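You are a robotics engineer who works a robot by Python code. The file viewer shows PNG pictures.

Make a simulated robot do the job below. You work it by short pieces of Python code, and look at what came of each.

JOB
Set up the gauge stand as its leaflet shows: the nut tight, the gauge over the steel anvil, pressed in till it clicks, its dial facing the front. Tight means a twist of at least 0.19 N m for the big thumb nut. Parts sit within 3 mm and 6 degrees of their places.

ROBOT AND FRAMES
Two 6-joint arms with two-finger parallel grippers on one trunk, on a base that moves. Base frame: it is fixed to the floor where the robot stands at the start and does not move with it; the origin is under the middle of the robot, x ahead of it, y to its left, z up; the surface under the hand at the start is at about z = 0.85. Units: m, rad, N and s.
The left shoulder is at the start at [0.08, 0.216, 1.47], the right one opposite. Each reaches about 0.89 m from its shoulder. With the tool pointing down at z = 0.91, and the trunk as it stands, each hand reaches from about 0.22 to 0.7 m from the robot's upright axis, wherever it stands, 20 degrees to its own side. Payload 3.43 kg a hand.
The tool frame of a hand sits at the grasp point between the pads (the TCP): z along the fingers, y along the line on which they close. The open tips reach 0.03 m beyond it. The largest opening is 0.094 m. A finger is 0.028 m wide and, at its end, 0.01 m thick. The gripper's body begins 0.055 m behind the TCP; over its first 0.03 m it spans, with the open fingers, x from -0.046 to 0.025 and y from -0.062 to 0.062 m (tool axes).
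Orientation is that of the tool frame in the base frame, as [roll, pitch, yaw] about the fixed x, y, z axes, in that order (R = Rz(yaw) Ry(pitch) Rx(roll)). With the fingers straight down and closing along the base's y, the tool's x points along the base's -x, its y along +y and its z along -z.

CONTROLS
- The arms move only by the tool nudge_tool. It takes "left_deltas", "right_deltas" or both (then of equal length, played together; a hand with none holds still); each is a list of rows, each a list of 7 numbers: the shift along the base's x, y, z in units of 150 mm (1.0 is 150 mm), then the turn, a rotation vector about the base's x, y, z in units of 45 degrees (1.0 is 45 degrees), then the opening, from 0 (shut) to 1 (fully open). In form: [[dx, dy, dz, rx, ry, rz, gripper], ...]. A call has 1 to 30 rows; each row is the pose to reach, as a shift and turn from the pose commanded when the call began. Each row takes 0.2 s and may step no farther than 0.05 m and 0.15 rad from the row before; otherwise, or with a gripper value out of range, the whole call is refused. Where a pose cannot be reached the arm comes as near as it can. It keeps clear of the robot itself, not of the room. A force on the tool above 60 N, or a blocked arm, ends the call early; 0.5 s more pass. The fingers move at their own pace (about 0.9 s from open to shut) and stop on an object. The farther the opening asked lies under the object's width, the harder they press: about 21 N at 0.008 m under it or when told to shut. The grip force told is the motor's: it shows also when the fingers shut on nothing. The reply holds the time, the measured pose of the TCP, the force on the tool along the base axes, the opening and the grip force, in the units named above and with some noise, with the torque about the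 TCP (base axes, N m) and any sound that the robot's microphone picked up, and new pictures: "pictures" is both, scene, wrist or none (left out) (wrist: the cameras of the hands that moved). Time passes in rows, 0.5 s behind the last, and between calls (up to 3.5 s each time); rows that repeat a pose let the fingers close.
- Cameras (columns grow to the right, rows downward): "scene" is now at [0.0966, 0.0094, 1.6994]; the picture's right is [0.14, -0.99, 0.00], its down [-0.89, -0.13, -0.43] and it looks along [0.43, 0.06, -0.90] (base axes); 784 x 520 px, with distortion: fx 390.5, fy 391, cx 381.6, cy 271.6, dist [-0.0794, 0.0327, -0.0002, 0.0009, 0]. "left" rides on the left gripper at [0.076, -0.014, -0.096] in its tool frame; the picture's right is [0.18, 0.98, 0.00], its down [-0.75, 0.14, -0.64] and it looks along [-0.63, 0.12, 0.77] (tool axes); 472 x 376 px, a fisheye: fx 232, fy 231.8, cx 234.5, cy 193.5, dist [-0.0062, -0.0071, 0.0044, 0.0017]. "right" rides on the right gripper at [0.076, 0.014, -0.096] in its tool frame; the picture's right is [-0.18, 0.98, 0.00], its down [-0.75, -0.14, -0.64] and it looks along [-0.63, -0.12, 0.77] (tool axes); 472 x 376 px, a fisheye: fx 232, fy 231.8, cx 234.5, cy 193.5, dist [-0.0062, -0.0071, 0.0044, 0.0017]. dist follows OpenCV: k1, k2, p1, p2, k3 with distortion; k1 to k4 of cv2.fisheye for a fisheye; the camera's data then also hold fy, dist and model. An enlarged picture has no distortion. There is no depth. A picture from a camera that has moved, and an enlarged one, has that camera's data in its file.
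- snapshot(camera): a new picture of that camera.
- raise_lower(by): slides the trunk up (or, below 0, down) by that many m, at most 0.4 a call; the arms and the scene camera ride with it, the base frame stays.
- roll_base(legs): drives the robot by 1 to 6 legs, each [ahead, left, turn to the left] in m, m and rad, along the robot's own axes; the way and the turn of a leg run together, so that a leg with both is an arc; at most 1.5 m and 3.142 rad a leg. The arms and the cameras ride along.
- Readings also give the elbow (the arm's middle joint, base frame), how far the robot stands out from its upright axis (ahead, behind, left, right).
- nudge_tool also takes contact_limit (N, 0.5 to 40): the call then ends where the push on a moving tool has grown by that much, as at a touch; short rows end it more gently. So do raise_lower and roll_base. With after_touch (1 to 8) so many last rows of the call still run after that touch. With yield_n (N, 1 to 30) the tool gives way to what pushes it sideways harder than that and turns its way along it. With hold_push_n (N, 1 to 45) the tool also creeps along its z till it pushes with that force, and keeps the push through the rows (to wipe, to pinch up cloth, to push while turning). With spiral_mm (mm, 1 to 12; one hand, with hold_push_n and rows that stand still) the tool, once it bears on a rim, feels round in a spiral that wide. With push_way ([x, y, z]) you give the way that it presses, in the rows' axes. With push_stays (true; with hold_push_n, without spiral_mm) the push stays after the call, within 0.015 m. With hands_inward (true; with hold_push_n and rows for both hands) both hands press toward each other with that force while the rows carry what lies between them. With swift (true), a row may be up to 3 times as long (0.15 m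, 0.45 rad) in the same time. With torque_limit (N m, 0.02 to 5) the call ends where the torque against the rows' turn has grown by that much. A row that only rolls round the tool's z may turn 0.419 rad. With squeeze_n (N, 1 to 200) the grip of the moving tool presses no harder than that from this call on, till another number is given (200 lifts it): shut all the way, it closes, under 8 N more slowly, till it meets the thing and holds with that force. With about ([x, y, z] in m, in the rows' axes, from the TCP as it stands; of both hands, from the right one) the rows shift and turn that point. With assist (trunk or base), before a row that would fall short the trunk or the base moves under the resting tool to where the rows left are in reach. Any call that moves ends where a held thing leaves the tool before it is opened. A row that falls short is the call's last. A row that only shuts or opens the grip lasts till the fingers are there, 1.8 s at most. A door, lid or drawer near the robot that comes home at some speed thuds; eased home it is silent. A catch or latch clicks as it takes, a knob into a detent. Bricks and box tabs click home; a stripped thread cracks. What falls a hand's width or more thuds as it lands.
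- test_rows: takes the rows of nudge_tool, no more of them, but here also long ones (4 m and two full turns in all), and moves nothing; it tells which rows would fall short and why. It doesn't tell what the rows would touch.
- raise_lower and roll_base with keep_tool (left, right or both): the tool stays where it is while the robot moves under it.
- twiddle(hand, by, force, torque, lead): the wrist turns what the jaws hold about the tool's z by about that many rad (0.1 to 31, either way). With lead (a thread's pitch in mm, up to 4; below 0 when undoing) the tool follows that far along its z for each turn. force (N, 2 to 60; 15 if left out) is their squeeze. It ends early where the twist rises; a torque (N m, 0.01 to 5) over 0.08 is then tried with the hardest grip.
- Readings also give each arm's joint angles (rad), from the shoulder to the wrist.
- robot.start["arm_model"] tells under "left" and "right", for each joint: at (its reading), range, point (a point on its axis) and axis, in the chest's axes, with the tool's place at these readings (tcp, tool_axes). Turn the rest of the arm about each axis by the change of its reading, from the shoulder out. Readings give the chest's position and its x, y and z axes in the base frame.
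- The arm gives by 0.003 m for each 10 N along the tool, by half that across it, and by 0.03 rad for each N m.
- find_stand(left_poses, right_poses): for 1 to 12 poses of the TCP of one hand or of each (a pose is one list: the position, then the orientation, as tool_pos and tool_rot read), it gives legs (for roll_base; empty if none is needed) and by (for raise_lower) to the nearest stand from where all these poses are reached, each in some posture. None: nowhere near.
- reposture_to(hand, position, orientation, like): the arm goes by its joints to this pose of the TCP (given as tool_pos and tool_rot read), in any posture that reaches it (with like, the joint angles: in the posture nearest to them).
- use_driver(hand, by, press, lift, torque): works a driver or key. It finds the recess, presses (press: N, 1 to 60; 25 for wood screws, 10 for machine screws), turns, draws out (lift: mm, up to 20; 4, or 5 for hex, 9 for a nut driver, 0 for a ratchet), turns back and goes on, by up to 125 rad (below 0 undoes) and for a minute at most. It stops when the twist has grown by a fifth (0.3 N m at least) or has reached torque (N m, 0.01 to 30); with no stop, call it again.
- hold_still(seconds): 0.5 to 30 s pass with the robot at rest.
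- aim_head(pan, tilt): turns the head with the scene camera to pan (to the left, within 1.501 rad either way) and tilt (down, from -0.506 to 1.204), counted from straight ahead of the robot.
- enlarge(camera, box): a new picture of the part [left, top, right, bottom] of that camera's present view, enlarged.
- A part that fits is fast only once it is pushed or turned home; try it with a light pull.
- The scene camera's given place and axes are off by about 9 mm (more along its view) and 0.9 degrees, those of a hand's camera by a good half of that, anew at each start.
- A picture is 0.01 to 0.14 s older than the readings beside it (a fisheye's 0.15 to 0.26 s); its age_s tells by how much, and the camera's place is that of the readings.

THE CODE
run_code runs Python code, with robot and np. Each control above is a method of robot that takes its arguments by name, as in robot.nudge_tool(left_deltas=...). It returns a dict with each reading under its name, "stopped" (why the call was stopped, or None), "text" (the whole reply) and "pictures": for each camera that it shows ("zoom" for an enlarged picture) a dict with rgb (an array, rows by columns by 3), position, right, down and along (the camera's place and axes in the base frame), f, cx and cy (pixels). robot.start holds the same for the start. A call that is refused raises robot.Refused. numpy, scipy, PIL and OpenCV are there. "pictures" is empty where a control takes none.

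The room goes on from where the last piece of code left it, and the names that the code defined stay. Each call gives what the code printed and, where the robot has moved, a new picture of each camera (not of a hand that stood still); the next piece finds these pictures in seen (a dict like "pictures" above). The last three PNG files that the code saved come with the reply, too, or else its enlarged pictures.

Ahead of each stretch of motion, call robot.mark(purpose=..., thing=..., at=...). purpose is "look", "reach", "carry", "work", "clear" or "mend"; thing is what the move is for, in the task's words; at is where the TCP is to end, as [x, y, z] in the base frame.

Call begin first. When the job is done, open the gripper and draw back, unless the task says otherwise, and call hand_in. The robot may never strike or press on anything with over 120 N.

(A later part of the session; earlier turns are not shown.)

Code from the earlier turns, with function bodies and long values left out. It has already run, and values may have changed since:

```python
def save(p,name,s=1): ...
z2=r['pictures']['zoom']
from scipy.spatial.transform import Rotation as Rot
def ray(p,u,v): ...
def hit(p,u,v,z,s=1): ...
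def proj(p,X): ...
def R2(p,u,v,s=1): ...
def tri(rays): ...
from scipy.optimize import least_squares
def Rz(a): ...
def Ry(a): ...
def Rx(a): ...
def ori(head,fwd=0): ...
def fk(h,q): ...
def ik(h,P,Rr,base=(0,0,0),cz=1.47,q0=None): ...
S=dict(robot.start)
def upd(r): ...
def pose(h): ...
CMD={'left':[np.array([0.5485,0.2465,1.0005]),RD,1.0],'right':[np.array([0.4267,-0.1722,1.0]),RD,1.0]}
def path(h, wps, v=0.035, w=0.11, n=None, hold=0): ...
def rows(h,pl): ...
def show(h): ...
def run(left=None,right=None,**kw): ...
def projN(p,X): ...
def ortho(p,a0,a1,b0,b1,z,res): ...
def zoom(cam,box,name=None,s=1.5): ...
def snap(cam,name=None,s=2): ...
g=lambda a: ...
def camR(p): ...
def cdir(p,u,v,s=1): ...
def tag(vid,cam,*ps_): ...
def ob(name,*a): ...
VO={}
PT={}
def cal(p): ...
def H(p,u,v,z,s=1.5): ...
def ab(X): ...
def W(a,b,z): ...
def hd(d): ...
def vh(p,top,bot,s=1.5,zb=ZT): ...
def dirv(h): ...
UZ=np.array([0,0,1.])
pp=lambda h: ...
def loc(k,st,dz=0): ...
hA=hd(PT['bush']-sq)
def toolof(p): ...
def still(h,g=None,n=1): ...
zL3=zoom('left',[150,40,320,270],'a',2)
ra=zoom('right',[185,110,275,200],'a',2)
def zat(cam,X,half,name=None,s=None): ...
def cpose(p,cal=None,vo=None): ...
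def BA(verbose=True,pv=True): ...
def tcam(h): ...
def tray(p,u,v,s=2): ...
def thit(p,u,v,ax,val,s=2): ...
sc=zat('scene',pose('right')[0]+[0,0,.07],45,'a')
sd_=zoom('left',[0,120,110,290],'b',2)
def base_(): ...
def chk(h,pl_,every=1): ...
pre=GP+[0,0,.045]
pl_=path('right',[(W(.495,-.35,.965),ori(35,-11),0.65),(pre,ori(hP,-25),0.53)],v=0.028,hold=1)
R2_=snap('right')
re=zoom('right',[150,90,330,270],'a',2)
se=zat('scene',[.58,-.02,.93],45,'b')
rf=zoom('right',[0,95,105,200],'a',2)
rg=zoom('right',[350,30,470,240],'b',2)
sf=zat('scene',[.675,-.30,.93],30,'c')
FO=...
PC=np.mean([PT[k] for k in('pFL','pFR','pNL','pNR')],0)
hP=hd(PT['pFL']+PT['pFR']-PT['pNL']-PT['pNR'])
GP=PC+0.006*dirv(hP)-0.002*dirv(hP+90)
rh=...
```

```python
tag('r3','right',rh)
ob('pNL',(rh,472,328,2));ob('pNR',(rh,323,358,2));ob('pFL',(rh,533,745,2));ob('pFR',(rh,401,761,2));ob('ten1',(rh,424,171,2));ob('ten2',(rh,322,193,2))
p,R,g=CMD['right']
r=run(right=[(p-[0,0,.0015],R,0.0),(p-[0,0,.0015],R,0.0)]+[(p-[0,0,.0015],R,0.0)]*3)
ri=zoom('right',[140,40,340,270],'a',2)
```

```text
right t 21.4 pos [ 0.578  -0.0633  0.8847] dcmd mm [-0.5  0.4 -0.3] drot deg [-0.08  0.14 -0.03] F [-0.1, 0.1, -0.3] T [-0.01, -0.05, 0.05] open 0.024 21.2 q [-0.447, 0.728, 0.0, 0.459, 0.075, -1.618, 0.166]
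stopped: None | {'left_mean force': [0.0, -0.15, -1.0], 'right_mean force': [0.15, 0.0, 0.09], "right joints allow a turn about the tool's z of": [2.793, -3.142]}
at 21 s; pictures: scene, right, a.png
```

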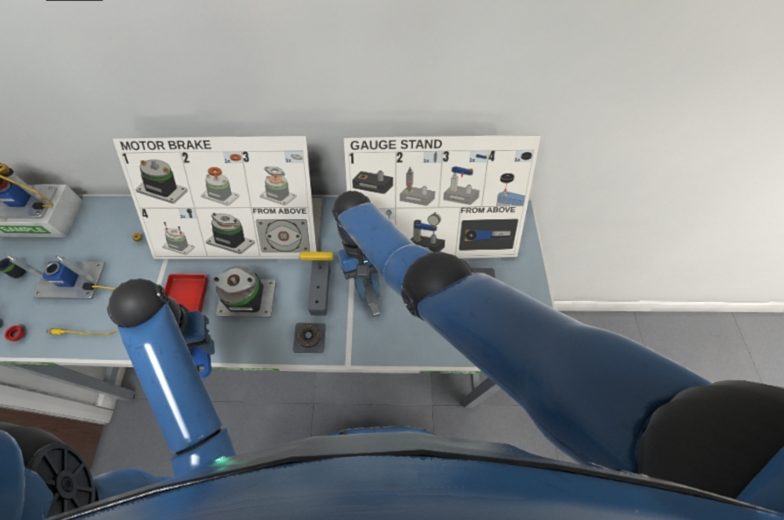

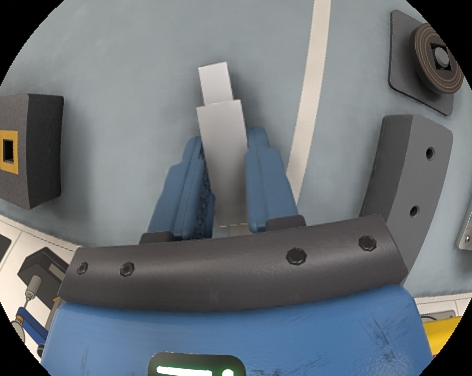

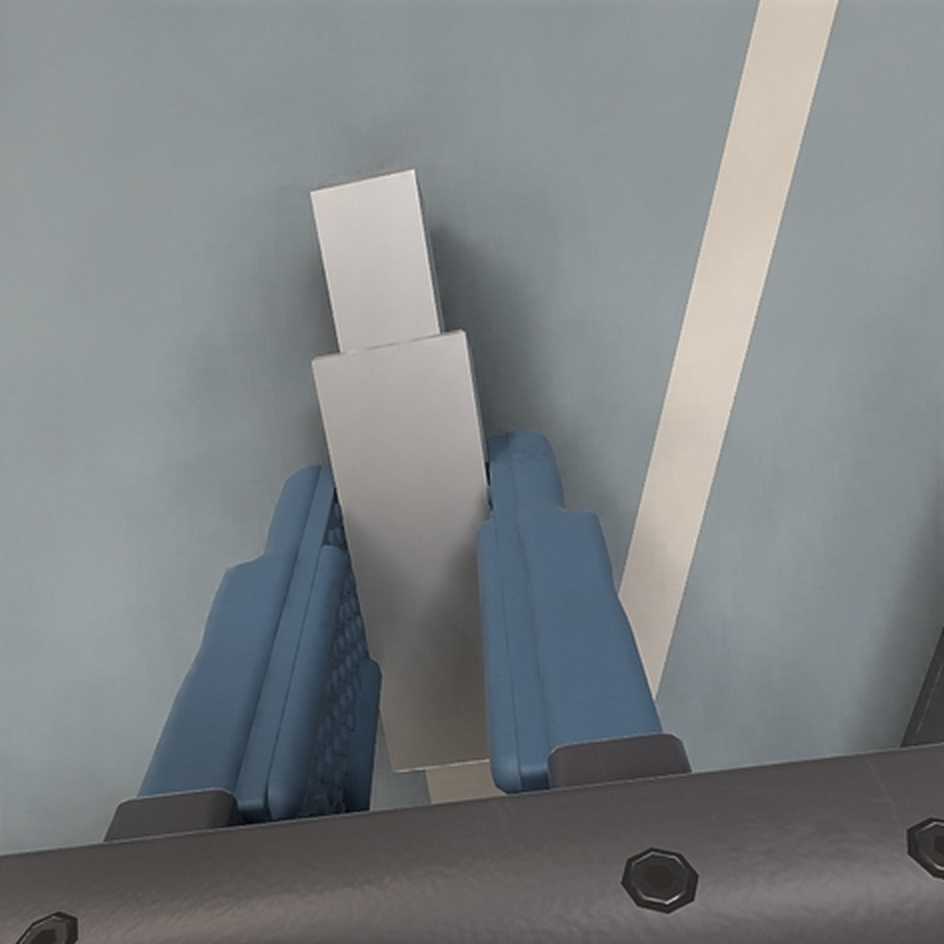

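```python
BA(('pN','pF','sN','sF','ten'),'r')
VO['r4']=VO['r3'].copy(); tag('r4','right',ri)
zt=np.mean([PT[k][2] for k in('pFL','pFR','pNL','pNR')])
tp,tR=ri['tool']; tp=tp+VO['r3'][:3]; tR=Rot.from_rotvec(VO['r3'][3:])*tR
NL,NR,FR=H(ri,465,331,zt,2),H(ri,312,361,zt,2),H(ri,395,772,zt,2); TL,TR=H(ri,415,170,zt-.004,2),H(ri,310,192,zt-.004,2)
print(np.linalg.norm(NL-NR),np.linalg.norm(FR-NR),np.linalg.norm(TL-TR),np.linalg.norm((TL+TR-NL-NR)/2),hd(FR-NR),hd(NL+NR-TL-TR))
sh_t=tR.inv().apply((NL+NR)/2-[0,0,.012]-tp); up_t=tR.inv().apply(dirv(hd(FR-NR))); print(sh_t,up_t,np.degrees(np.arctan2(-up_t[2],-up_t[0])), tR.inv().apply((TL+TR)/2-[0,0,.008]-tp))
SOC=np.mean([PT[k] for k in('sFL','sFR','sNL','sNR')],0); YB=(hd(PT['sFL']+PT['sFR']-PT['sNL']-PT['sNR'])+hd(PT['sFL']-PT['sFR']+PT['sNL']-PT['sNR'])-90)/2; print(SOC,YB)
for uv in ((397,492),(589,473),(607,632),(425,650),(574,479),(590,613),(438,628)): print(Rz(-YB).apply(H(ra,*uv,SOC[2],2)-SOC)*1000)
RI=ori(YB,65); sh_t[1]=0
PI=SOC-RI.apply(sh_t); print(PI)
pl_=path('right',[(CMD['right'][0]+[0,0,.042]-.004*dirv(hP+90)-.004*dirv(hP),ori(hP,-19),0),(W(.495,-.35,.972),ori(33,22),0),(PI+[0,0,.042],RI,0)],w=0.1,hold=1)
chk('right',pl_)
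```

```text
cost 56.394358724982474 odo [ 0.0012 -0.0001  0.0012] finger [0.0138 0.0009 0.03  ]
scene [ 1.8 -4.  -2.1] [0.57 0.63 0.13] sd [1.2 1.7 1.3] [0.1  0.08 0.07]
left [ 1.  -3.2  0.2] [ 0.07  0.17 -0.02] sd [0.3 0.5 1.4] [0.16 0.12 0.09]
right [2.8 2.9 6.4] [-0.23  0.07 -0.08] sd [0.3 0.5 1. ] [0.16 0.12 0.07]
r0 [ 0.7  0.1  0.3  0.1 -0.3 -0.4]
r1 [ 0.6 -1.   0.7 -0.4 -0.5  0.3]
r2 [-0.4 -0.2 -0.6  0.   0.3 -0.9]
r3 [-0.7  1.  -0.3  0.4  0.2 -0. ]
pFL [ 0.5915 -0.0348  0.8735] [0.6 0.5 1.4] [0.6 0.3 0.2 0.5 0.6 0.1]
pFR [ 0.6072 -0.053   0.8734] [0.7 0.5 1.4] [0.8 1.3 0.8 0.4 0.2 0.1]
pNL [ 0.539  -0.0804  0.8738] [0.6 0.5 1.3] [0.7 0.1 0.9 0.9 0.6 0.1]
pNR [ 0.5548 -0.0984  0.8736] [0.6 0.5 1.3] [0.7 0.7 0.2 0.4 0.6 0.3]
sFL [ 0.6594 -0.208   0.8895] [0.8 0.6 1.3] [0.  0.3 0.1 0.1]
sFR [ 0.6719 -0.2393  0.8896] [0.8 0.6 1.4] [0.6 0.7 0.1 1.4]
sNL [ 0.628  -0.2205  0.8895] [0.7 0.5 1.3] [0.1 0.3 0.3]
sNR [ 0.6404 -0.2518  0.8895] [0.8 0.6 1.4] [0.4 1.3 0.4]
ten1 [ 0.5237 -0.0988  0.8699] [0.6 0.5 1.3] [0.4 0.2 0.9 0.9 0.3 0.4]
ten2 [ 0.5342 -0.1108  0.8701] [0.6 0.5 1.3] [0.5 0.9 0.1 0.9 1.  0.3]
0.02398532908256311 0.06924013251229308 0.016193689933351563 0.024263582788645877 41.241626766686004 41.05313175799008
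[0.0273 0.0001 0.038 ] [-0.9052  0.0055 -0.425 ] 25.148002051729367 [0.049  0.     0.0482]
[ 0.6499 -0.2299  0.8895] 21.685321180899948
[-9.7255 -9.8333  0.    ]
[-9.6627  9.7907  0.    ]
[9.7792 9.8394 0.    ]
[ 9.8337 -9.7609  0.    ]
[-9.1486  8.2138  0.    ]
[7.1652 8.271  0.    ]
[ 7.193  -7.9846  0.    ]
[ 0.6286 -0.2384  0.9303]
1 [ 0.5112 -0.2781  0.8914] [-0.45  0.67  0.58  0.07 -1.68  0.17] 0.0000
2 [ 0.5103 -0.2799  0.9112] [-0.45  0.58  0.84  0.07 -1.79  0.18] 0.0000
3 [ 0.5086 -0.2839  0.9298] [-0.45  0.49  1.06  0.06 -1.86  0.19] 0.0000
4 [ 0.5066 -0.29    0.9405] [-0.44  0.41  1.24  0.04 -1.87  0.19] 0.0000
5 [ 0.5046 -0.2974  0.9497] [-0.44  0.34  1.39  0.02 -1.85  0.2 ] 0.0000
6 [ 0.5027 -0.3059  0.9572] [-0.43  0.27  1.52  0.01 -1.82  0.2 ] 0.0000
7 [ 0.5009 -0.3152  0.9632] [-0.42  0.2   1.63 -0.01 -1.77  0.21] 0.0000
8 [ 0.4991 -0.3251  0.9676] [-0.42  0.13  1.73 -0.03 -1.7   0.22] 0.0000
9 [ 0.4974 -0.3354  0.9705] [-0.41  0.06  1.81 -0.06 -1.62  0.24] 0.0000
10 [ 0.4957 -0.3459  0.9719] [-0.4  -0.    1.87 -0.09 -1.53  0.25] 0.0000
11 [ 0.4941 -0.3566  0.972 ] [-0.39 -0.07  1.91 -0.12 -1.43  0.27] 0.0000
12 [ 0.4928 -0.3679  0.9721] [-0.39 -0.13  1.95 -0.15 -1.32  0.29] 0.0000
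13 [ 0.492  -0.3801  0.9722] [-0.37 -0.18  1.97 -0.19 -1.2   0.31] 0.0000
14 [ 0.4915 -0.3929  0.9722] [-0.36 -0.24  1.98 -0.23 -1.07  0.35] 0.0000
15 [ 0.4913 -0.4064  0.9723] [-0.34 -0.29  1.98 -0.28 -0.94  0.39] 0.0000
16 [ 0.4913 -0.4206  0.9723] [-0.31 -0.33  1.97 -0.35 -0.8   0.44] 0.0000
17 [ 0.4914 -0.4352  0.9723] [-0.29 -0.37  1.95 -0.44 -0.66  0.52] 0.0000
18 [ 0.4917 -0.4479  0.9723] [-0.26 -0.4   1.92 -0.54 -0.54  0.63] 0.0000
19 [ 0.4919 -0.4556  0.9723] [-0.24 -0.41  1.9  -0.63 -0.48  0.71] 0.0000
20 [ 0.4919 -0.4582  0.9723] [-0.24 -0.41  1.89 -0.66 -0.45  0.74] 0.0000
21 [ 0.4919 -0.4582  0.9723] [-0.24 -0.41  1.89 -0.66 -0.45  0.74] 0.0000
every row is in reach
at 21 s; pictures: scene
```

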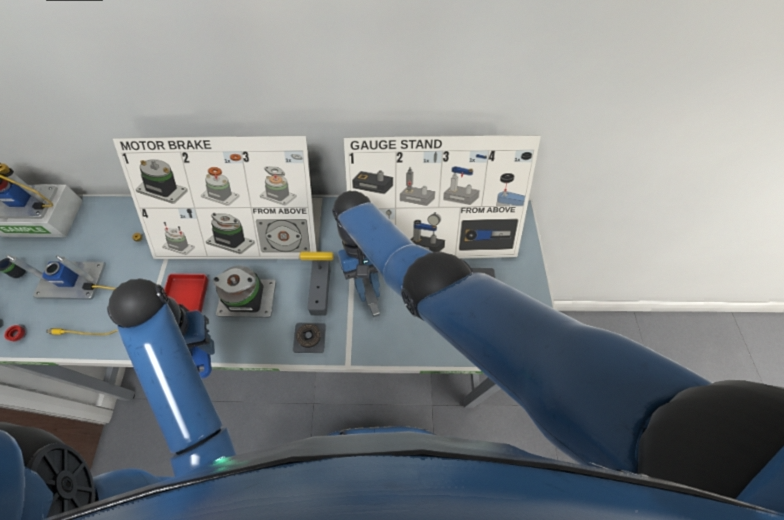

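```python
robot.mark(purpose='carry',thing='the post, into the socket of the base',at=[float(x) for x in PI])
r=run(right=pl_)
rj=zoom('right',[140,40,340,270],'a',2); rk=zoom('right',[150,0,270,110],'b',2); tag('r5','right',rj,rk)
sg=zat('scene',SOC+[0,0,.04],40,'c')
```

```text
right t 25.8 pos [ 0.6265 -0.2396  0.9739] dcmd mm [-2.1 -1.2  1.6] drot deg [-0.13  0.29  0.15] F [-0.3, 0.7, -3.5] T [-0.03, 0.07, 0.0] open 0.024 20.5 q [-0.234, -0.414, 0.0, 1.906, -0.641, -0.463, 0.719]
stopped: None | {"right joints allow a turn about the tool's z of": [2.269, -3.665]}
at 26 s; pictures: scene, right, a.png, b.png, c.png
```

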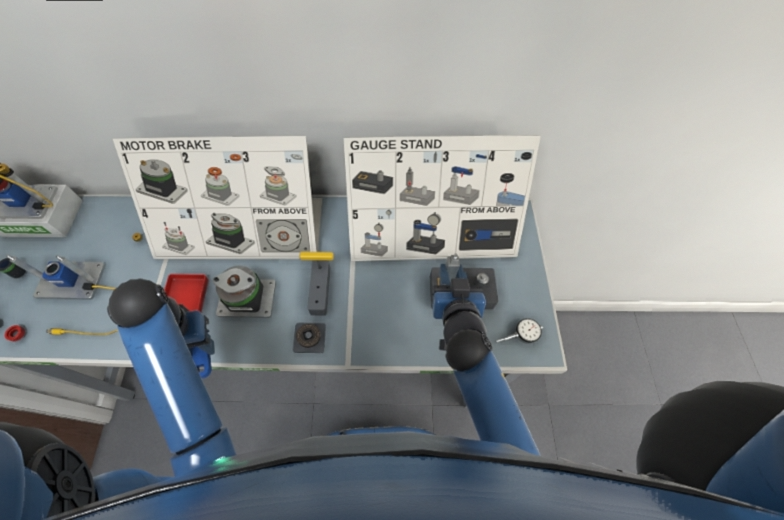

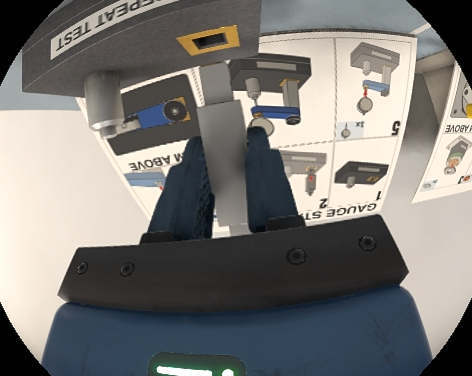

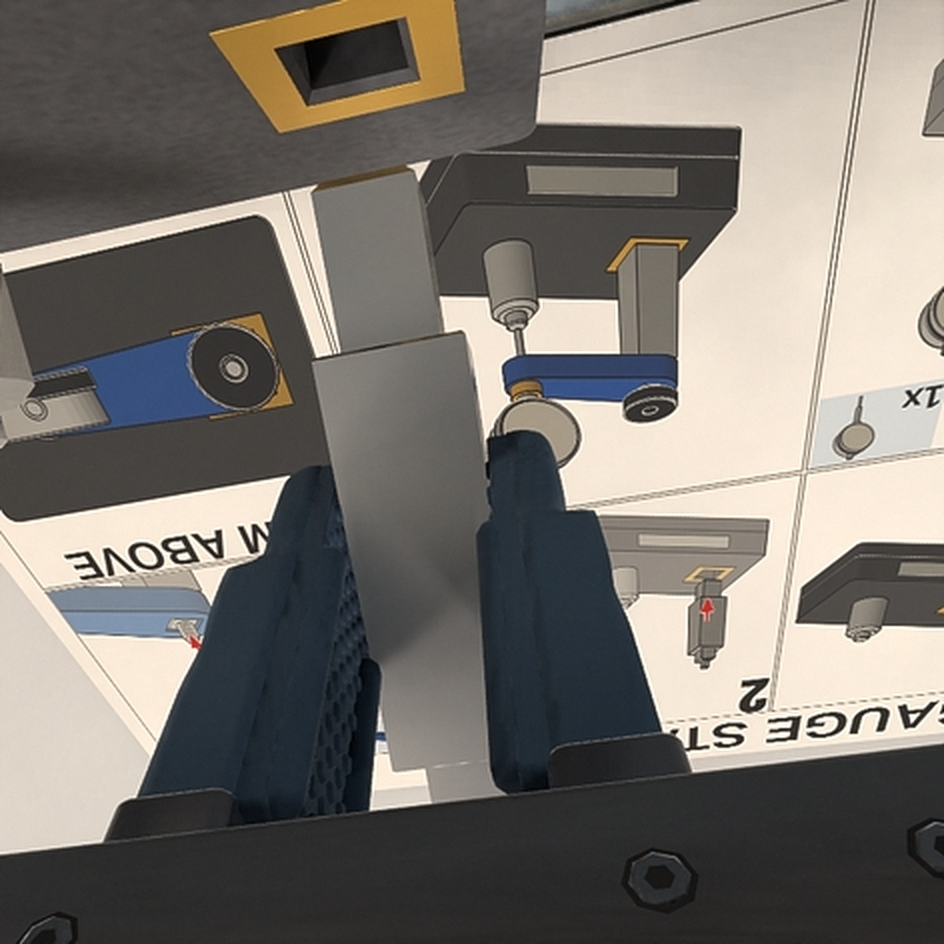

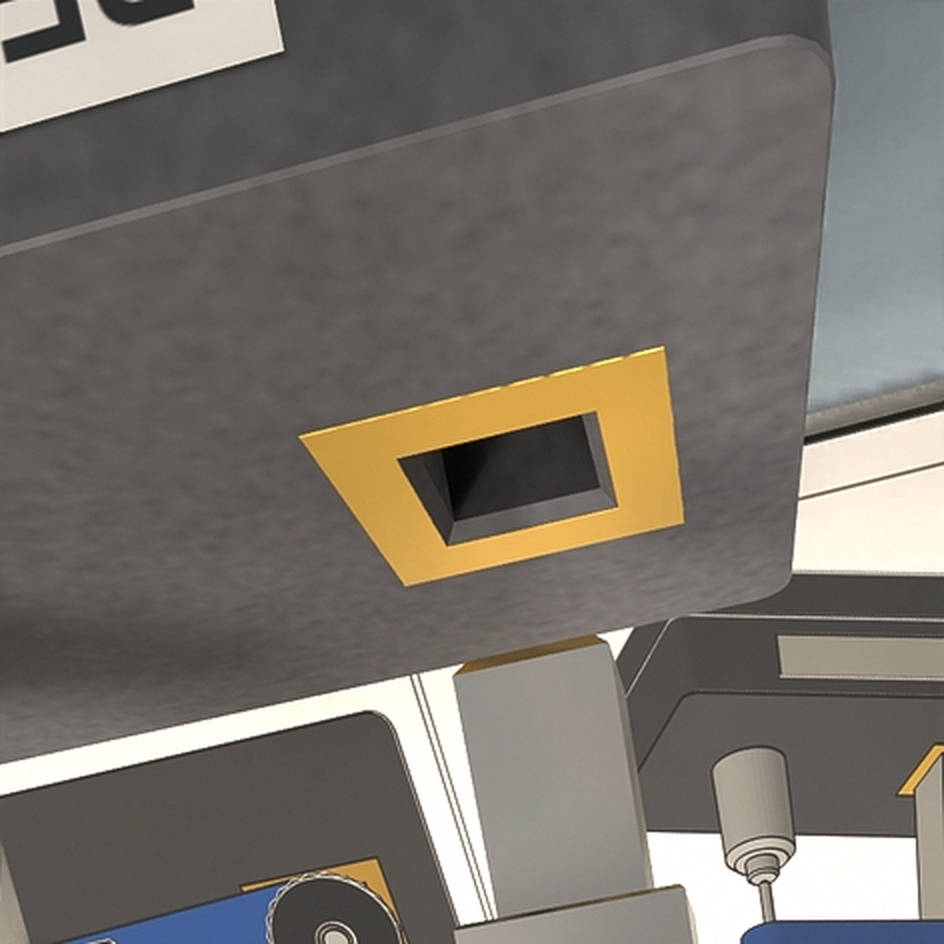

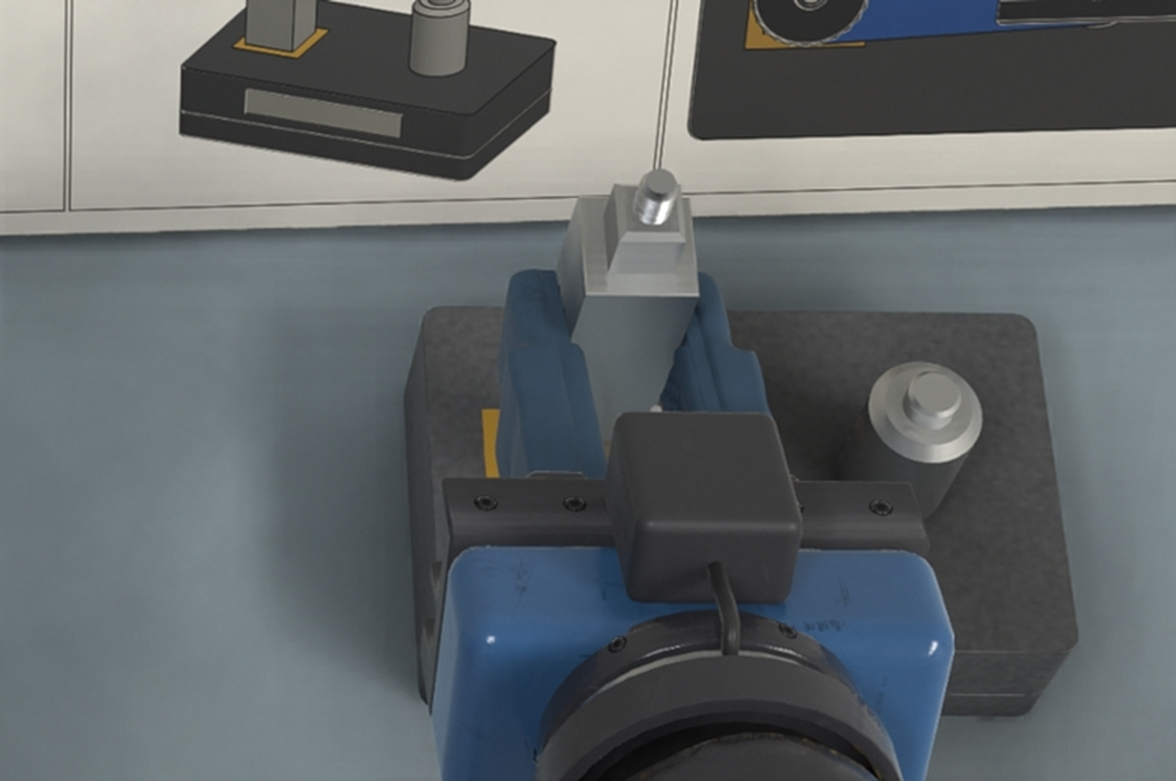

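```python
ob('sNR',(rk,299,436,2));ob('sNL',(rk,664,347,2));ob('sFL',(rk,683,523,2));ob('sFR',(rk,406,586,2))
BA(('sN','sF'),'r')
SOC=np.mean([PT[k] for k in('sFL','sFR','sNL','sNR')],0); YB=(hd(PT['sFL']+PT['sFR']-PT['sNL']-PT['sNR'])+hd(PT['sFL']-PT['sFR']+PT['sNL']-PT['sNR'])-90)/2; print(SOC,YB)
def ttrue(p):
    v=VO.get(p.get('vid'),np.zeros(6)); o,R=cpose(p); to,tR_=tcam(p['cam']); Rt=R*tR_.inv(); return o-Rt.apply(to),Rt
tp,tR=ttrue(rk); tag('s3','scene',sg)
# post model: origin at the shoulder, x ahead, y left, z up
MP=[(rj,467,331,2,(-.012,.012,0)),(rj,313,361,2,(-.012,-.012,0)),(rk,609,643,2,(-.008,.008,-.0243)),(rk,454,675,2,(-.008,-.008,-.0243)),(rj,394,771,2,(-.012,-.012,.0693))]
MS=[(sg,585,294,1.5,(-.012,.012,.0695)),(sg,697,296,1.5,(-.012,-.012,.0695)),(sg,579,196,1.5,(.012,.012,.0695)),(sg,690,198,1.5,(.012,-.012,.0695))]
def uvs(p,X,s): return (projN(cal(p),X)+.5)*s-.5
for M in (MP,MP+MS):
    def f(x):
        R=Rot.from_rotvec(x[3:])*Rz(YB); e=[(uvs(p,x[:3]+R.apply(m),s)-[u,v])/(1 if p['cam']!='scene' else 4) for p,u,v,s,m in M]
        return np.r_[np.ravel(e),(tR.inv().apply(x[:3]-tp)-sh_t)/.0005,tR.inv().apply(R.apply([0,1,0]))[[0,2]]/.004]
    s=least_squares(f,np.r_[SOC+[0,0,.04],0,0,0],x_scale=.001); R=Rot.from_rotvec(s.x[3:])*Rz(YB)
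    print('shoulder',Rz(-YB).apply(s.x[:3]-SOC)*1000,'tip',Rz(-YB).apply(s.x[:3]+R.apply([0,0,-.026])-SOC)*1000,'rot',np.degrees(Rz(-YB).apply(s.x[3:])),np.round(s.fun,1))
post_x=s.x
an=tri([R2(cal(sg),932,392,1.5),R2(cal(z2),449,100),(SOC+.08*dirv(YB-90),UZ)]);print(an)
```

```text
cost 56.78079525866187 odo [ 0.0011 -0.0002  0.0012] finger [0.0138 0.0009 0.0301]
scene [ 1.8 -3.9 -2.1] [0.57 0.63 0.13] sd [1.2 1.7 1.2] [0.1  0.08 0.07]
left [ 1.  -3.3  0.3] [ 0.07  0.17 -0.02] sd [0.3 0.5 0.9] [0.16 0.12 0.09]
right [2.9 2.8 6.5] [-0.25  0.05 -0.09] sd [0.3 0.5 0.6] [0.16 0.11 0.07]
r0 [ 0.7  0.1  0.3  0.2 -0.3 -0.4]
r1 [ 0.5 -1.   0.7 -0.4 -0.5  0.4]
r2 [-0.4 -0.2 -0.5  0.   0.3 -0.9]
r3 [-0.7  1.  -0.3  0.4  0.2 -0. ]
r5 [ 0.2  0.1 -0.1  0.   0.  -0. ]
sFL [ 0.6593 -0.2081  0.8896] [0.7 0.5 0.7] [0.1 0.3 0.1 0.1 0.1]
sFR [ 0.6718 -0.2393  0.8896] [0.7 0.5 0.7] [0.5 0.7 0.1 1.5 0.2]
sNL [ 0.6279 -0.2205  0.8894] [0.6 0.5 0.7] [0.2 0.3 0.3 0.2]
sNR [ 0.6404 -0.2519  0.8894] [0.7 0.5 0.7] [0.5 1.4 0.3 0.5]
[ 0.6498 -0.23    0.8895] 21.72580875374244
shoulder [-1.3953 -0.1947 43.4239] tip [-1.2305 -0.2482 17.4244] rot [-0.118  -0.3632  0.0268] [-1.5  1.   0.4  0.3  0.3 -1.6  0.4  0.4 -0.1  0.8 -0.9  0.1  1.7  0.3
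  0.5]
shoulder [-1.3506 -0.1964 43.403 ] tip [-1.3782 -0.2398 17.4031] rot [-0.0956  0.0608  0.0145] [-1.4  1.6  0.5  0.8  0.3 -1.7  0.2  0.3  0.3 -0.1  0.4  0.8  0.8  0.7
 -0.   0.6  0.3  0.5 -0.9  0.1  1.8  0.2  0.5]
(array([ 0.6792, -0.3042,  0.9336]), [1.05, 1.15, 0.29])
at 26 s; pictures: none, as the robot has not moved
```

```python
p,R,g=CMD['right']; p=p+0.0007*dirv(YB)
r=run(right=path('right',[(p-[0,0,.012],R,0),(p-[0,0,.0445],R,0)],n=14),contact_limit=8)
rl=zoom('right',[140,40,340,270],'a',2); print(r['text'][-300:])
```

```text
right t 28.0 pos [ 0.6279 -0.2381  0.953 ] dcmd mm [0. 0. 0.] drot deg [0. 0. 0.] F [0.0, -0.5, -3.8] T [-0.02, 0.08, -0.01] open 0.024 21.0 q [-0.236, -0.398, 0.0, 1.824, -0.742, -0.41, 0.829]
stopped: stopped in row 8 (right hand): the force on the tool changed by as much as was asked; the commanded pose now lies on the row's line, as far along as the tool got | {"right joints allow a turn about the tool's z of": [2.094, -3.84], 'stopped in row 8 (right hand)': "the force on the tool changed by as much as was asked; the commanded pose now lies on the row's line, as far along as the tool got"}
38, -0.2745, 1.4704]
chest axes: [[0.9023, 0.431, -0.0004], [-0.431, 0.9023, 0.0001], [0.0004, 0.0001, 1.0]]
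head pan, tilt: [-0.049, 1.1]
stopped in row 8 (right hand): the force on the tool changed by as much as was asked; the commanded pose now lies on the row's line, as far along as the tool got
at 28 s; pictures: scene, right, a.png
```

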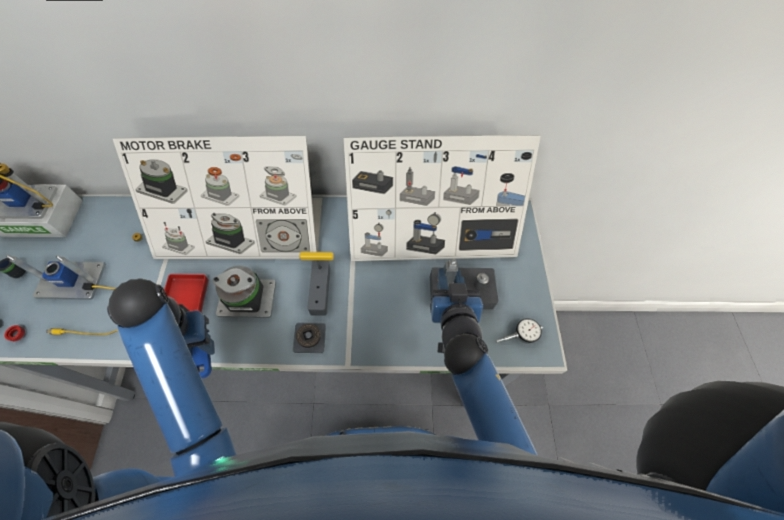

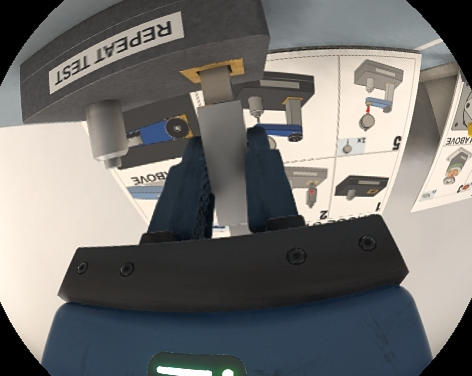

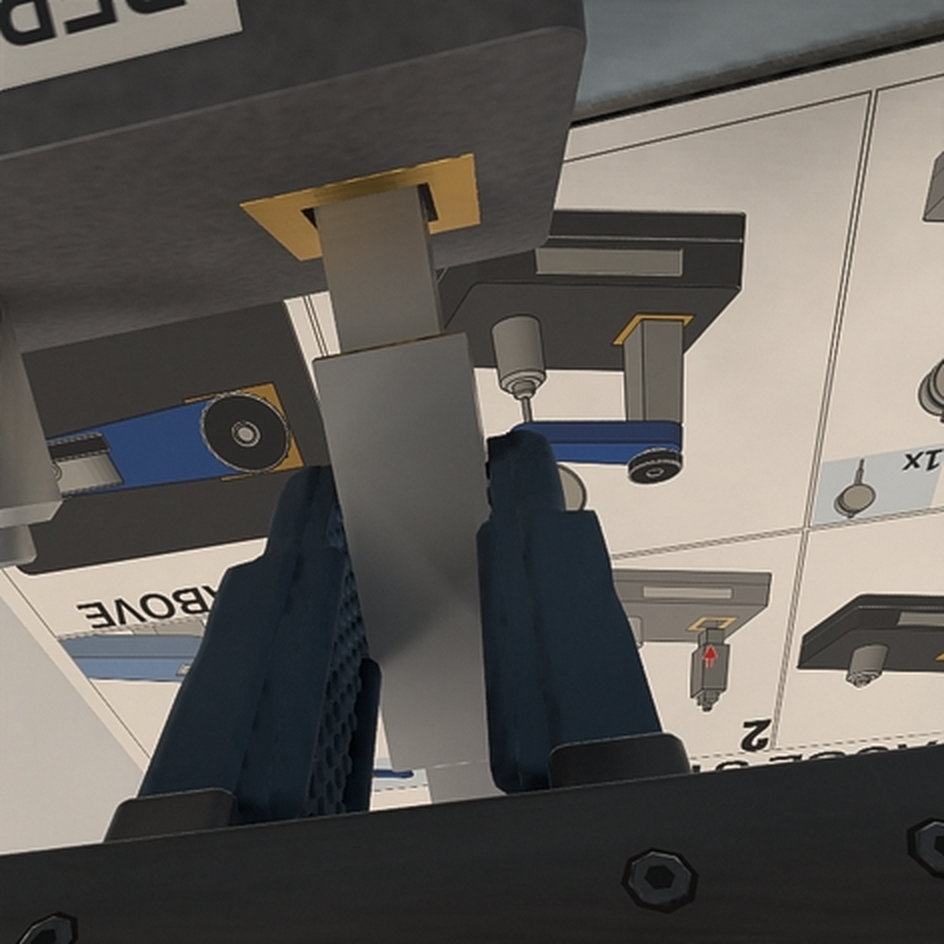

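```python
rm=zoom('right',[170,45,255,125],'a',2)
tag('r6','right',rl,rm)
ob('sNR',(rl,239,204,2));ob('sNL',(rl,473,154,2));ob('sFL',(rl,481,223,2));ob('sFR',(rl,299,261,2))
BA(False,'r6')
tp5,tR5=ttrue(rk); Rp=tR5.inv()*Rot.from_rotvec(post_x[3:])*Rz(YB); sp=tR5.inv().apply(post_x[:3]-tp5)
tp,tR=ttrue(rl); sh=tp+tR.apply(sp); R=tR*Rp
print(Rz(-YB).apply(sh-SOC)*1000,Rz(-YB).apply(sh+R.apply([0,0,-.026])-SOC)*1000,np.degrees((Rz(-YB)*R).as_rotvec()))
```

```text
cost 57.99598462747011 odo [ 0.0012 -0.0002  0.0012] finger [0.0138 0.001  0.0301]
scene [ 1.8 -3.9 -2.1] [0.57 0.63 0.13] sd [1.2 1.7 1.2] [0.1  0.08 0.07]
left [ 1.  -3.3  0.1] [ 0.07  0.17 -0.02] sd [0.3 0.5 0.9] [0.16 0.12 0.09]
right [2.9 2.8 6.3] [-0.26  0.05 -0.09] sd [0.3 0.5 0.5] [0.16 0.11 0.07]
r6 [ 0.1 -0.3 -0.6 -0.1  0.2 -0.1]
[ 0.3469  0.2065 21.7452] [ 0.4159  0.1622 -4.2547] [-0.0976 -0.1521 -0.0469]
at 28 s; pictures: a.png
```

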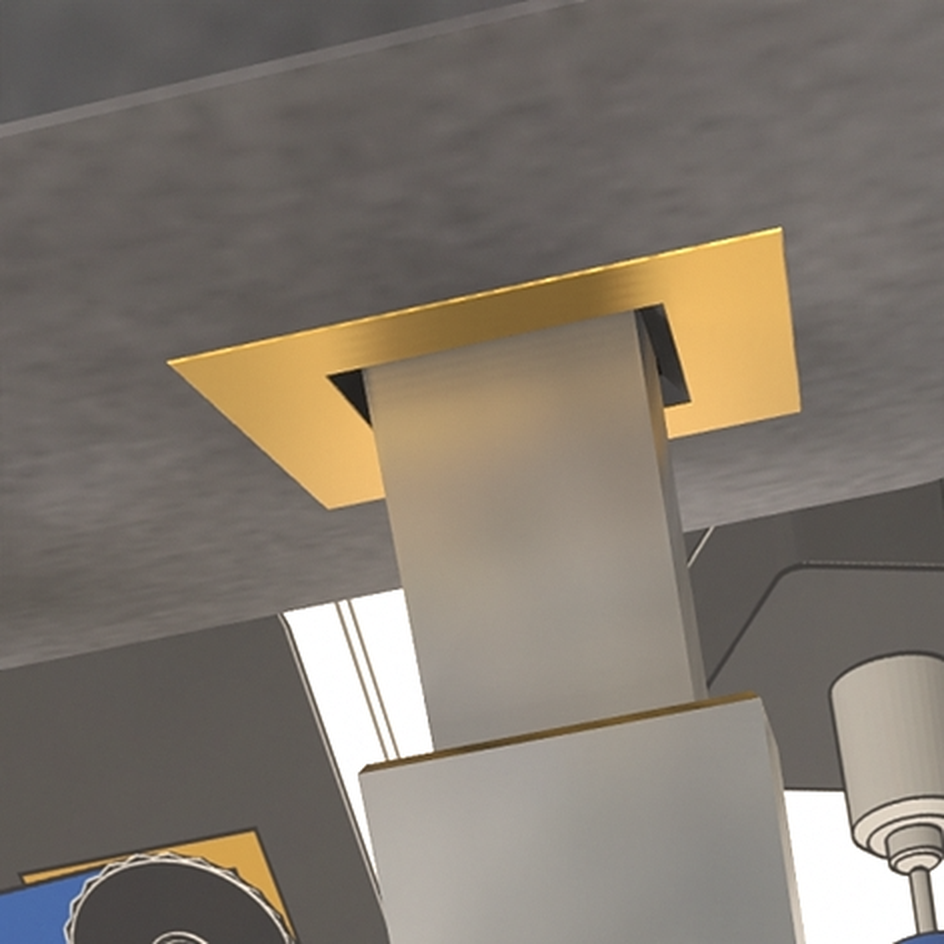

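```python
p,R,g=CMD['right']; p=p-0.0005*dirv(YB)
r=run(right=path('right',[(p-[0,0,.002],R,0),(p-[0,0,.025],R,0)],n=9),contact_limit=14)
rn=zoom('right',[140,40,340,270],'a',2)
```

```text
right t 30.1 pos [ 0.628  -0.2389  0.9299] dcmd mm [ 0.6 -0.6  1.9] drot deg [ 0.13 -0.32 -0.06] F [-0.3, -0.8, 4.5] T [-0.05, -0.02, -0.03] open 0.024 20.9 q [-0.236, -0.38, 0.0, 1.737, -0.88, -0.358, 0.977]
stopped: None | {"right joints allow a turn about the tool's z of": [1.92, -4.014]}
at 30 s; pictures: scene, right, a.png
```

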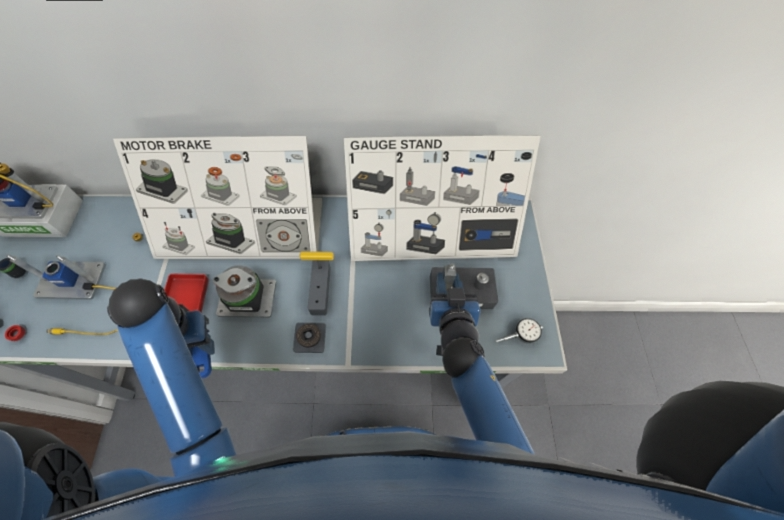

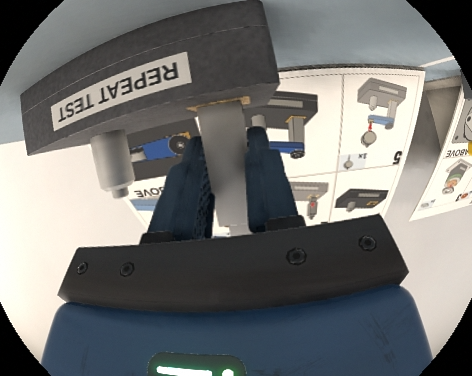

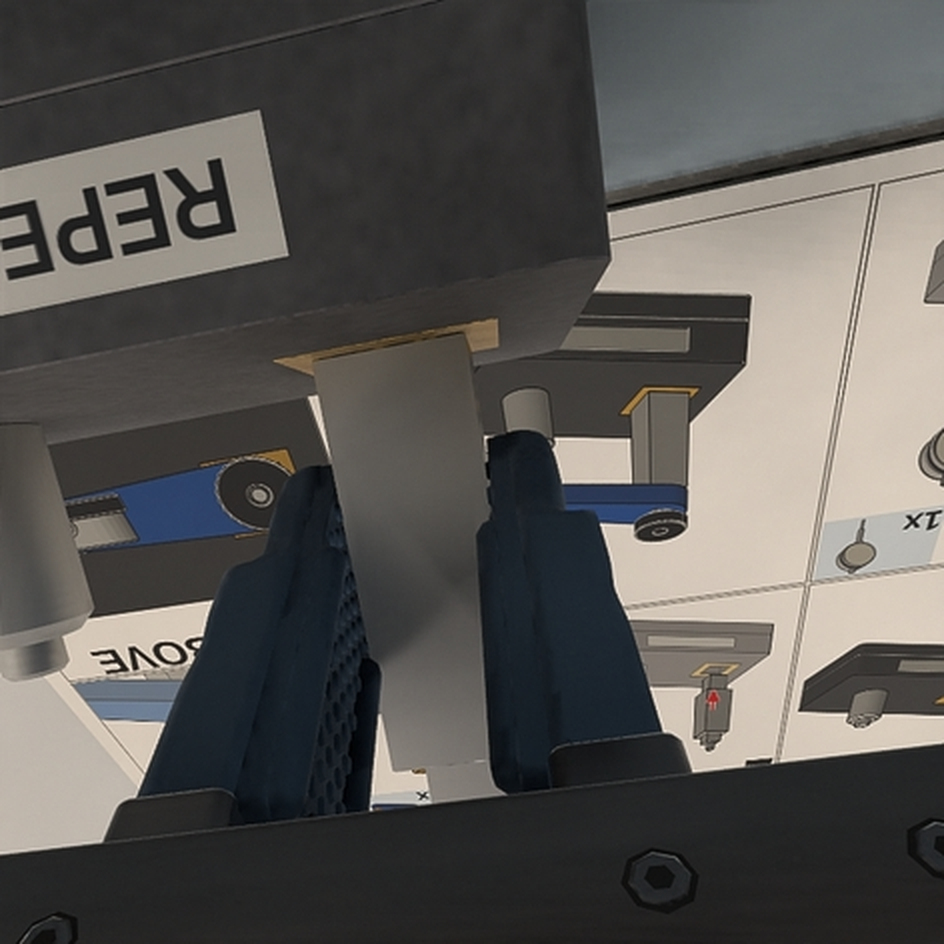

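```python
ro=zoom('right',[180,75,260,135],'a',2); tag('r7','right',rn,ro)
sh_=zat('scene',SOC+[0,0,.07],28,'b'); tag('s3','scene',sh_)
la=zoom('left',[150,40,320,270],'c',2)
```

```text
at 30 s; pictures: a.png, b.png, c.png
```

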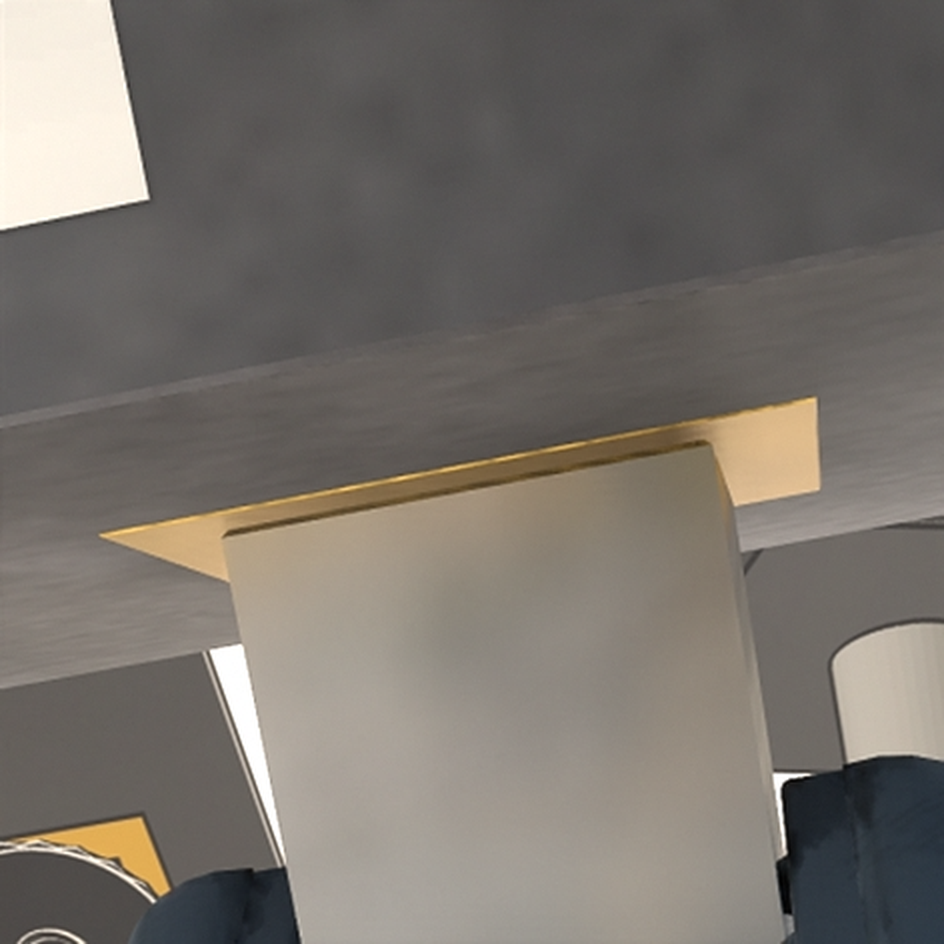

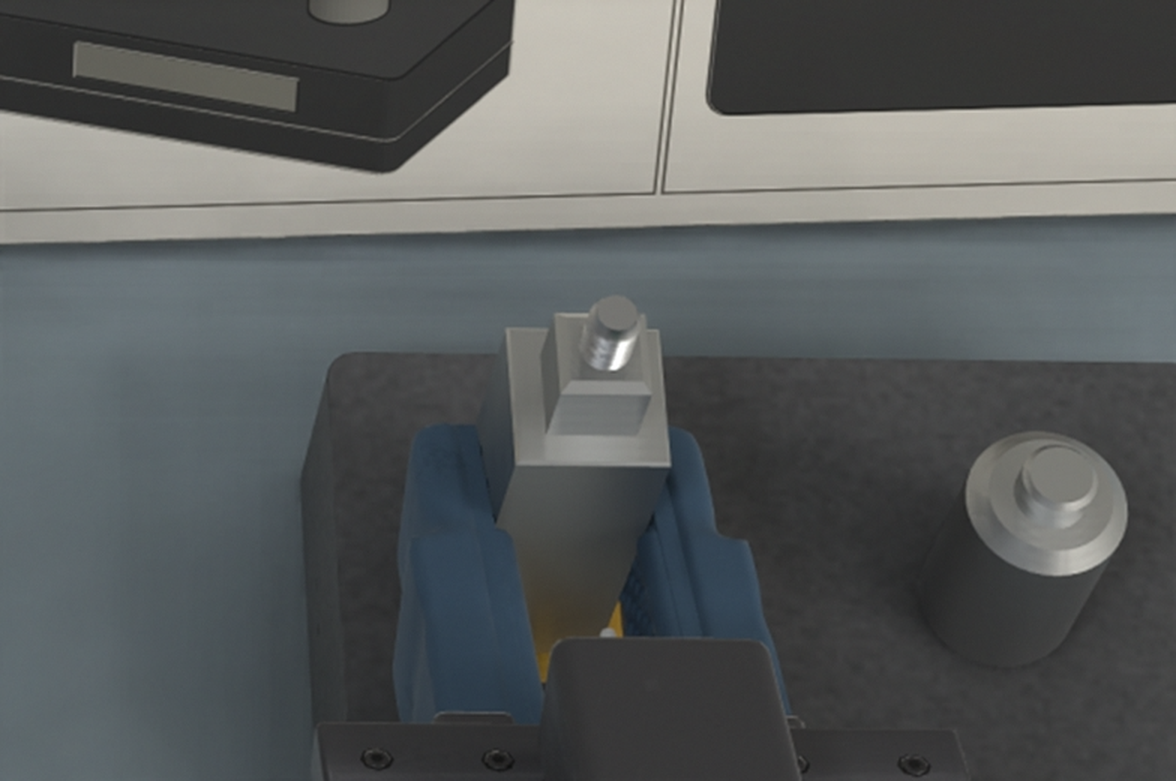

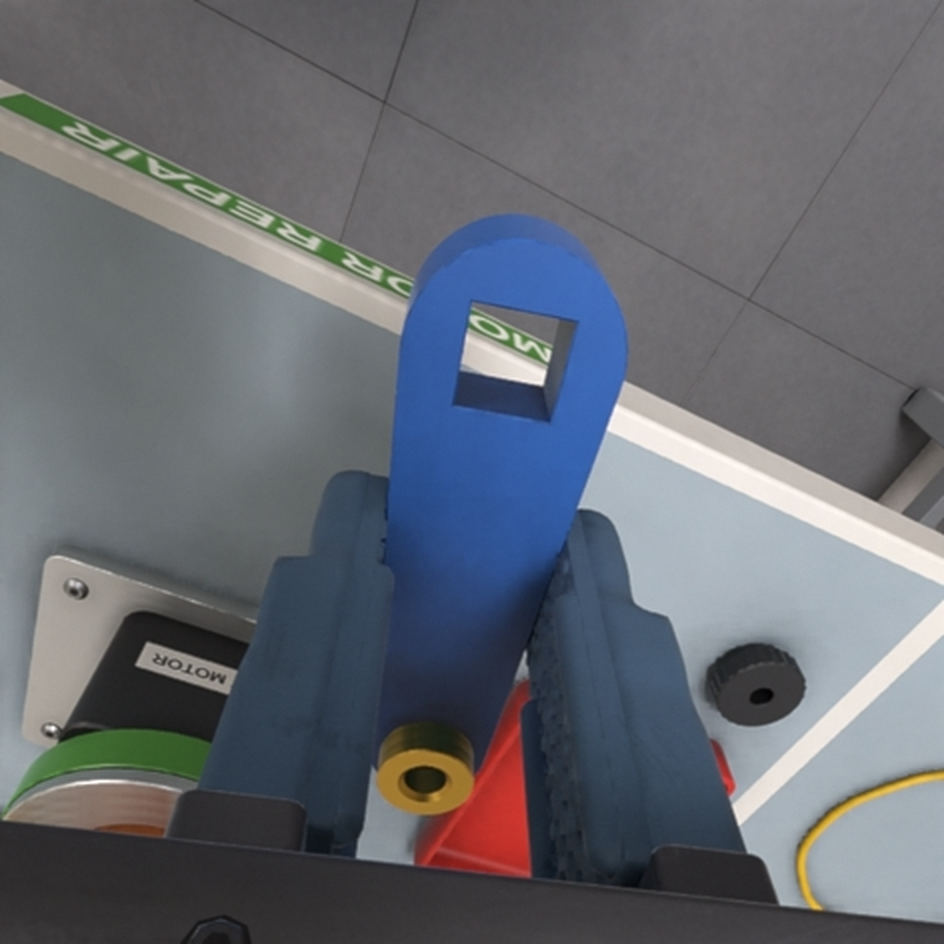

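```python
ln=zoom('left',[275,160,355,240],'a',2); tag('l5','left',la,ln); sd_['tool']=la['tool']; tag('l5','left',sd_)
ob('m1',(la,74,589,2));ob('m2',(la,51,731,2));ob('nut',(la,762,696,2));ob('h1',(sd_,536,288,2));ob('h2',(sd_,561,374,2));ob('p1',(sd_,734,571,2));ob('p3',(sd_,643,743,2));ob('gco',(sd_,460,425,2));ob('disc',(sd_,576,58,2))
BA(('nut','sq_','bush','sN'),'l')
SOC=np.mean([PT[k] for k in('sFL','sFR','sNL','sNR')],0)
tp,tR=ttrue(zL3); sq=np.mean([PT[k] for k in PT if k.startswith('sq_')],0); zs=tR.inv().apply(sq-tp)[2]; zb=tR.inv().apply(PT['bush']-tp)[2]; print(zs,zb,np.degrees((tR*ori(hA).inv()).as_rotvec()))
c=np.array([thit(la,u,v,2,zs) for u,v in((471,300),(579,321),(551,421),(453,404))]); bu=thit(la,425.5,780,2,zb); print(c,c.mean(0),bu,np.linalg.norm((bu-c.mean(0))[:2]),hd(c.mean(0)-bu),hd(c[0]+c[1]-c[2]-c[3]))
o,d=tray(la,543,387);print('hole bottom',tri([(o,d),(c[2],UZ)]))
HT=c.mean(0); yawA=hd(HT-bu)
print('stud top',tri([R2(cal(sh_),616,313,1.5),(SOC,UZ)]),'post top',[Rz(-YB).apply(H(sh_,u,v,SOC[2]+.07)-SOC)*1000 for u,v in((505,327),(660,329),(670,465),(515,463))])
print('stud len',np.dot(H(re,512,708,.8615,2)-PT['pFL'],dirv(hP)),np.dot(PT['pTL']-PT['pFL'],dirv(hP)),np.linalg.norm(PT['pTL']-PT['pTR']))
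```

```text
cost 62.23494158627149 odo [ 0.0008 -0.0008  0.0014] finger [0.0138 0.0009 0.0301]
scene [ 2.  -3.7 -1.9] [0.59 0.61 0.1 ] sd [1.2 1.7 1.1] [0.1  0.08 0.06]
left [ 0.8 -3.3  0.4] [ 0.06  0.23 -0.03] sd [0.3 0.5 0.8] [0.15 0.11 0.08]
right [2.9 2.7 6.5] [-0.3   0.04 -0.12] sd [0.3 0.5 0.5] [0.16 0.11 0.07]
l0 [-0.4  0.5 -0.4  0.2  0.4 -0.2]
l1 [ 0.4 -0.  -0.9 -0.1  0.2  0.3]
l2 [-0.3  0.   0.7  0.1 -0.2 -0.2]
l3 [-0.1 -0.1  0.2 -0.1 -0.1  0.1]
l4 [ 0.  -0.5  0.4 -0.4 -0.3 -0.2]
l5 [ 0.3  0.7 -0.1  0.5  0.3  0.4]
bush [0.4375 0.5453 0.8718] [1.1 1.1 1.3] [0.3 0.5 1.  1.1 0.3 0.6]
nut [0.2934 0.3284 0.8667] [0.8 1.  1.6] [1.1 0.7 0.2]
sNL [ 0.6277 -0.2206  0.8899] [0.6 0.4 0.5] [0.3 0.3 0.3 0.3 0.3]
sNR [ 0.6402 -0.2519  0.8898] [0.6 0.4 0.5] [0.4 1.3 0.3 0.4 0.2]
sq_fl [0.372  0.5132 0.8628] [1.  1.  1.7] [0.3 0.3 0.5 0.4]
sq_fr [0.3799 0.5009 0.8634] [1.  1.  1.6] [0.2 0.5 0.1 0.3]
sq_nl [0.3596 0.5054 0.8632] [1.  1.  1.5] [0.3 0.6 0.7 0.7]
sq_nr [0.3675 0.4932 0.8633] [1.  0.9 1.5] [1.1 0.5 1.5 0.6]
0.01907688635866139 0.010186993310423477 [-0.0671  0.1599  0.1079]
[[ 0.0476 -0.0074  0.0191]
 [ 0.0476  0.0077  0.0191]
 [ 0.0331  0.0075  0.0191]
 [ 0.0329 -0.0073  0.0191]] [0.0403 0.0001 0.0191] [-0.0391  0.      0.0102] 0.07943296370706515 0.10068118806576372 0.19245253899669493
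hole bottom (array([0.033 , 0.0074, 0.0326]), [0.1, 0.1])
stud top (array([ 0.6496, -0.2301,  0.9864]), [0.11, 0.11]) post top [array([11.7439, 11.8416, 70.    ]), array([ 11.7738, -12.4737,  70.    ]), array([-12.1777, -12.1817,  70.    ]), array([-12.2049,  11.8152,  70.    ])]
stud len 0.028230943578455344 0.01441102282445256 0.01391286638007082
at 30 s; pictures: a.png
```

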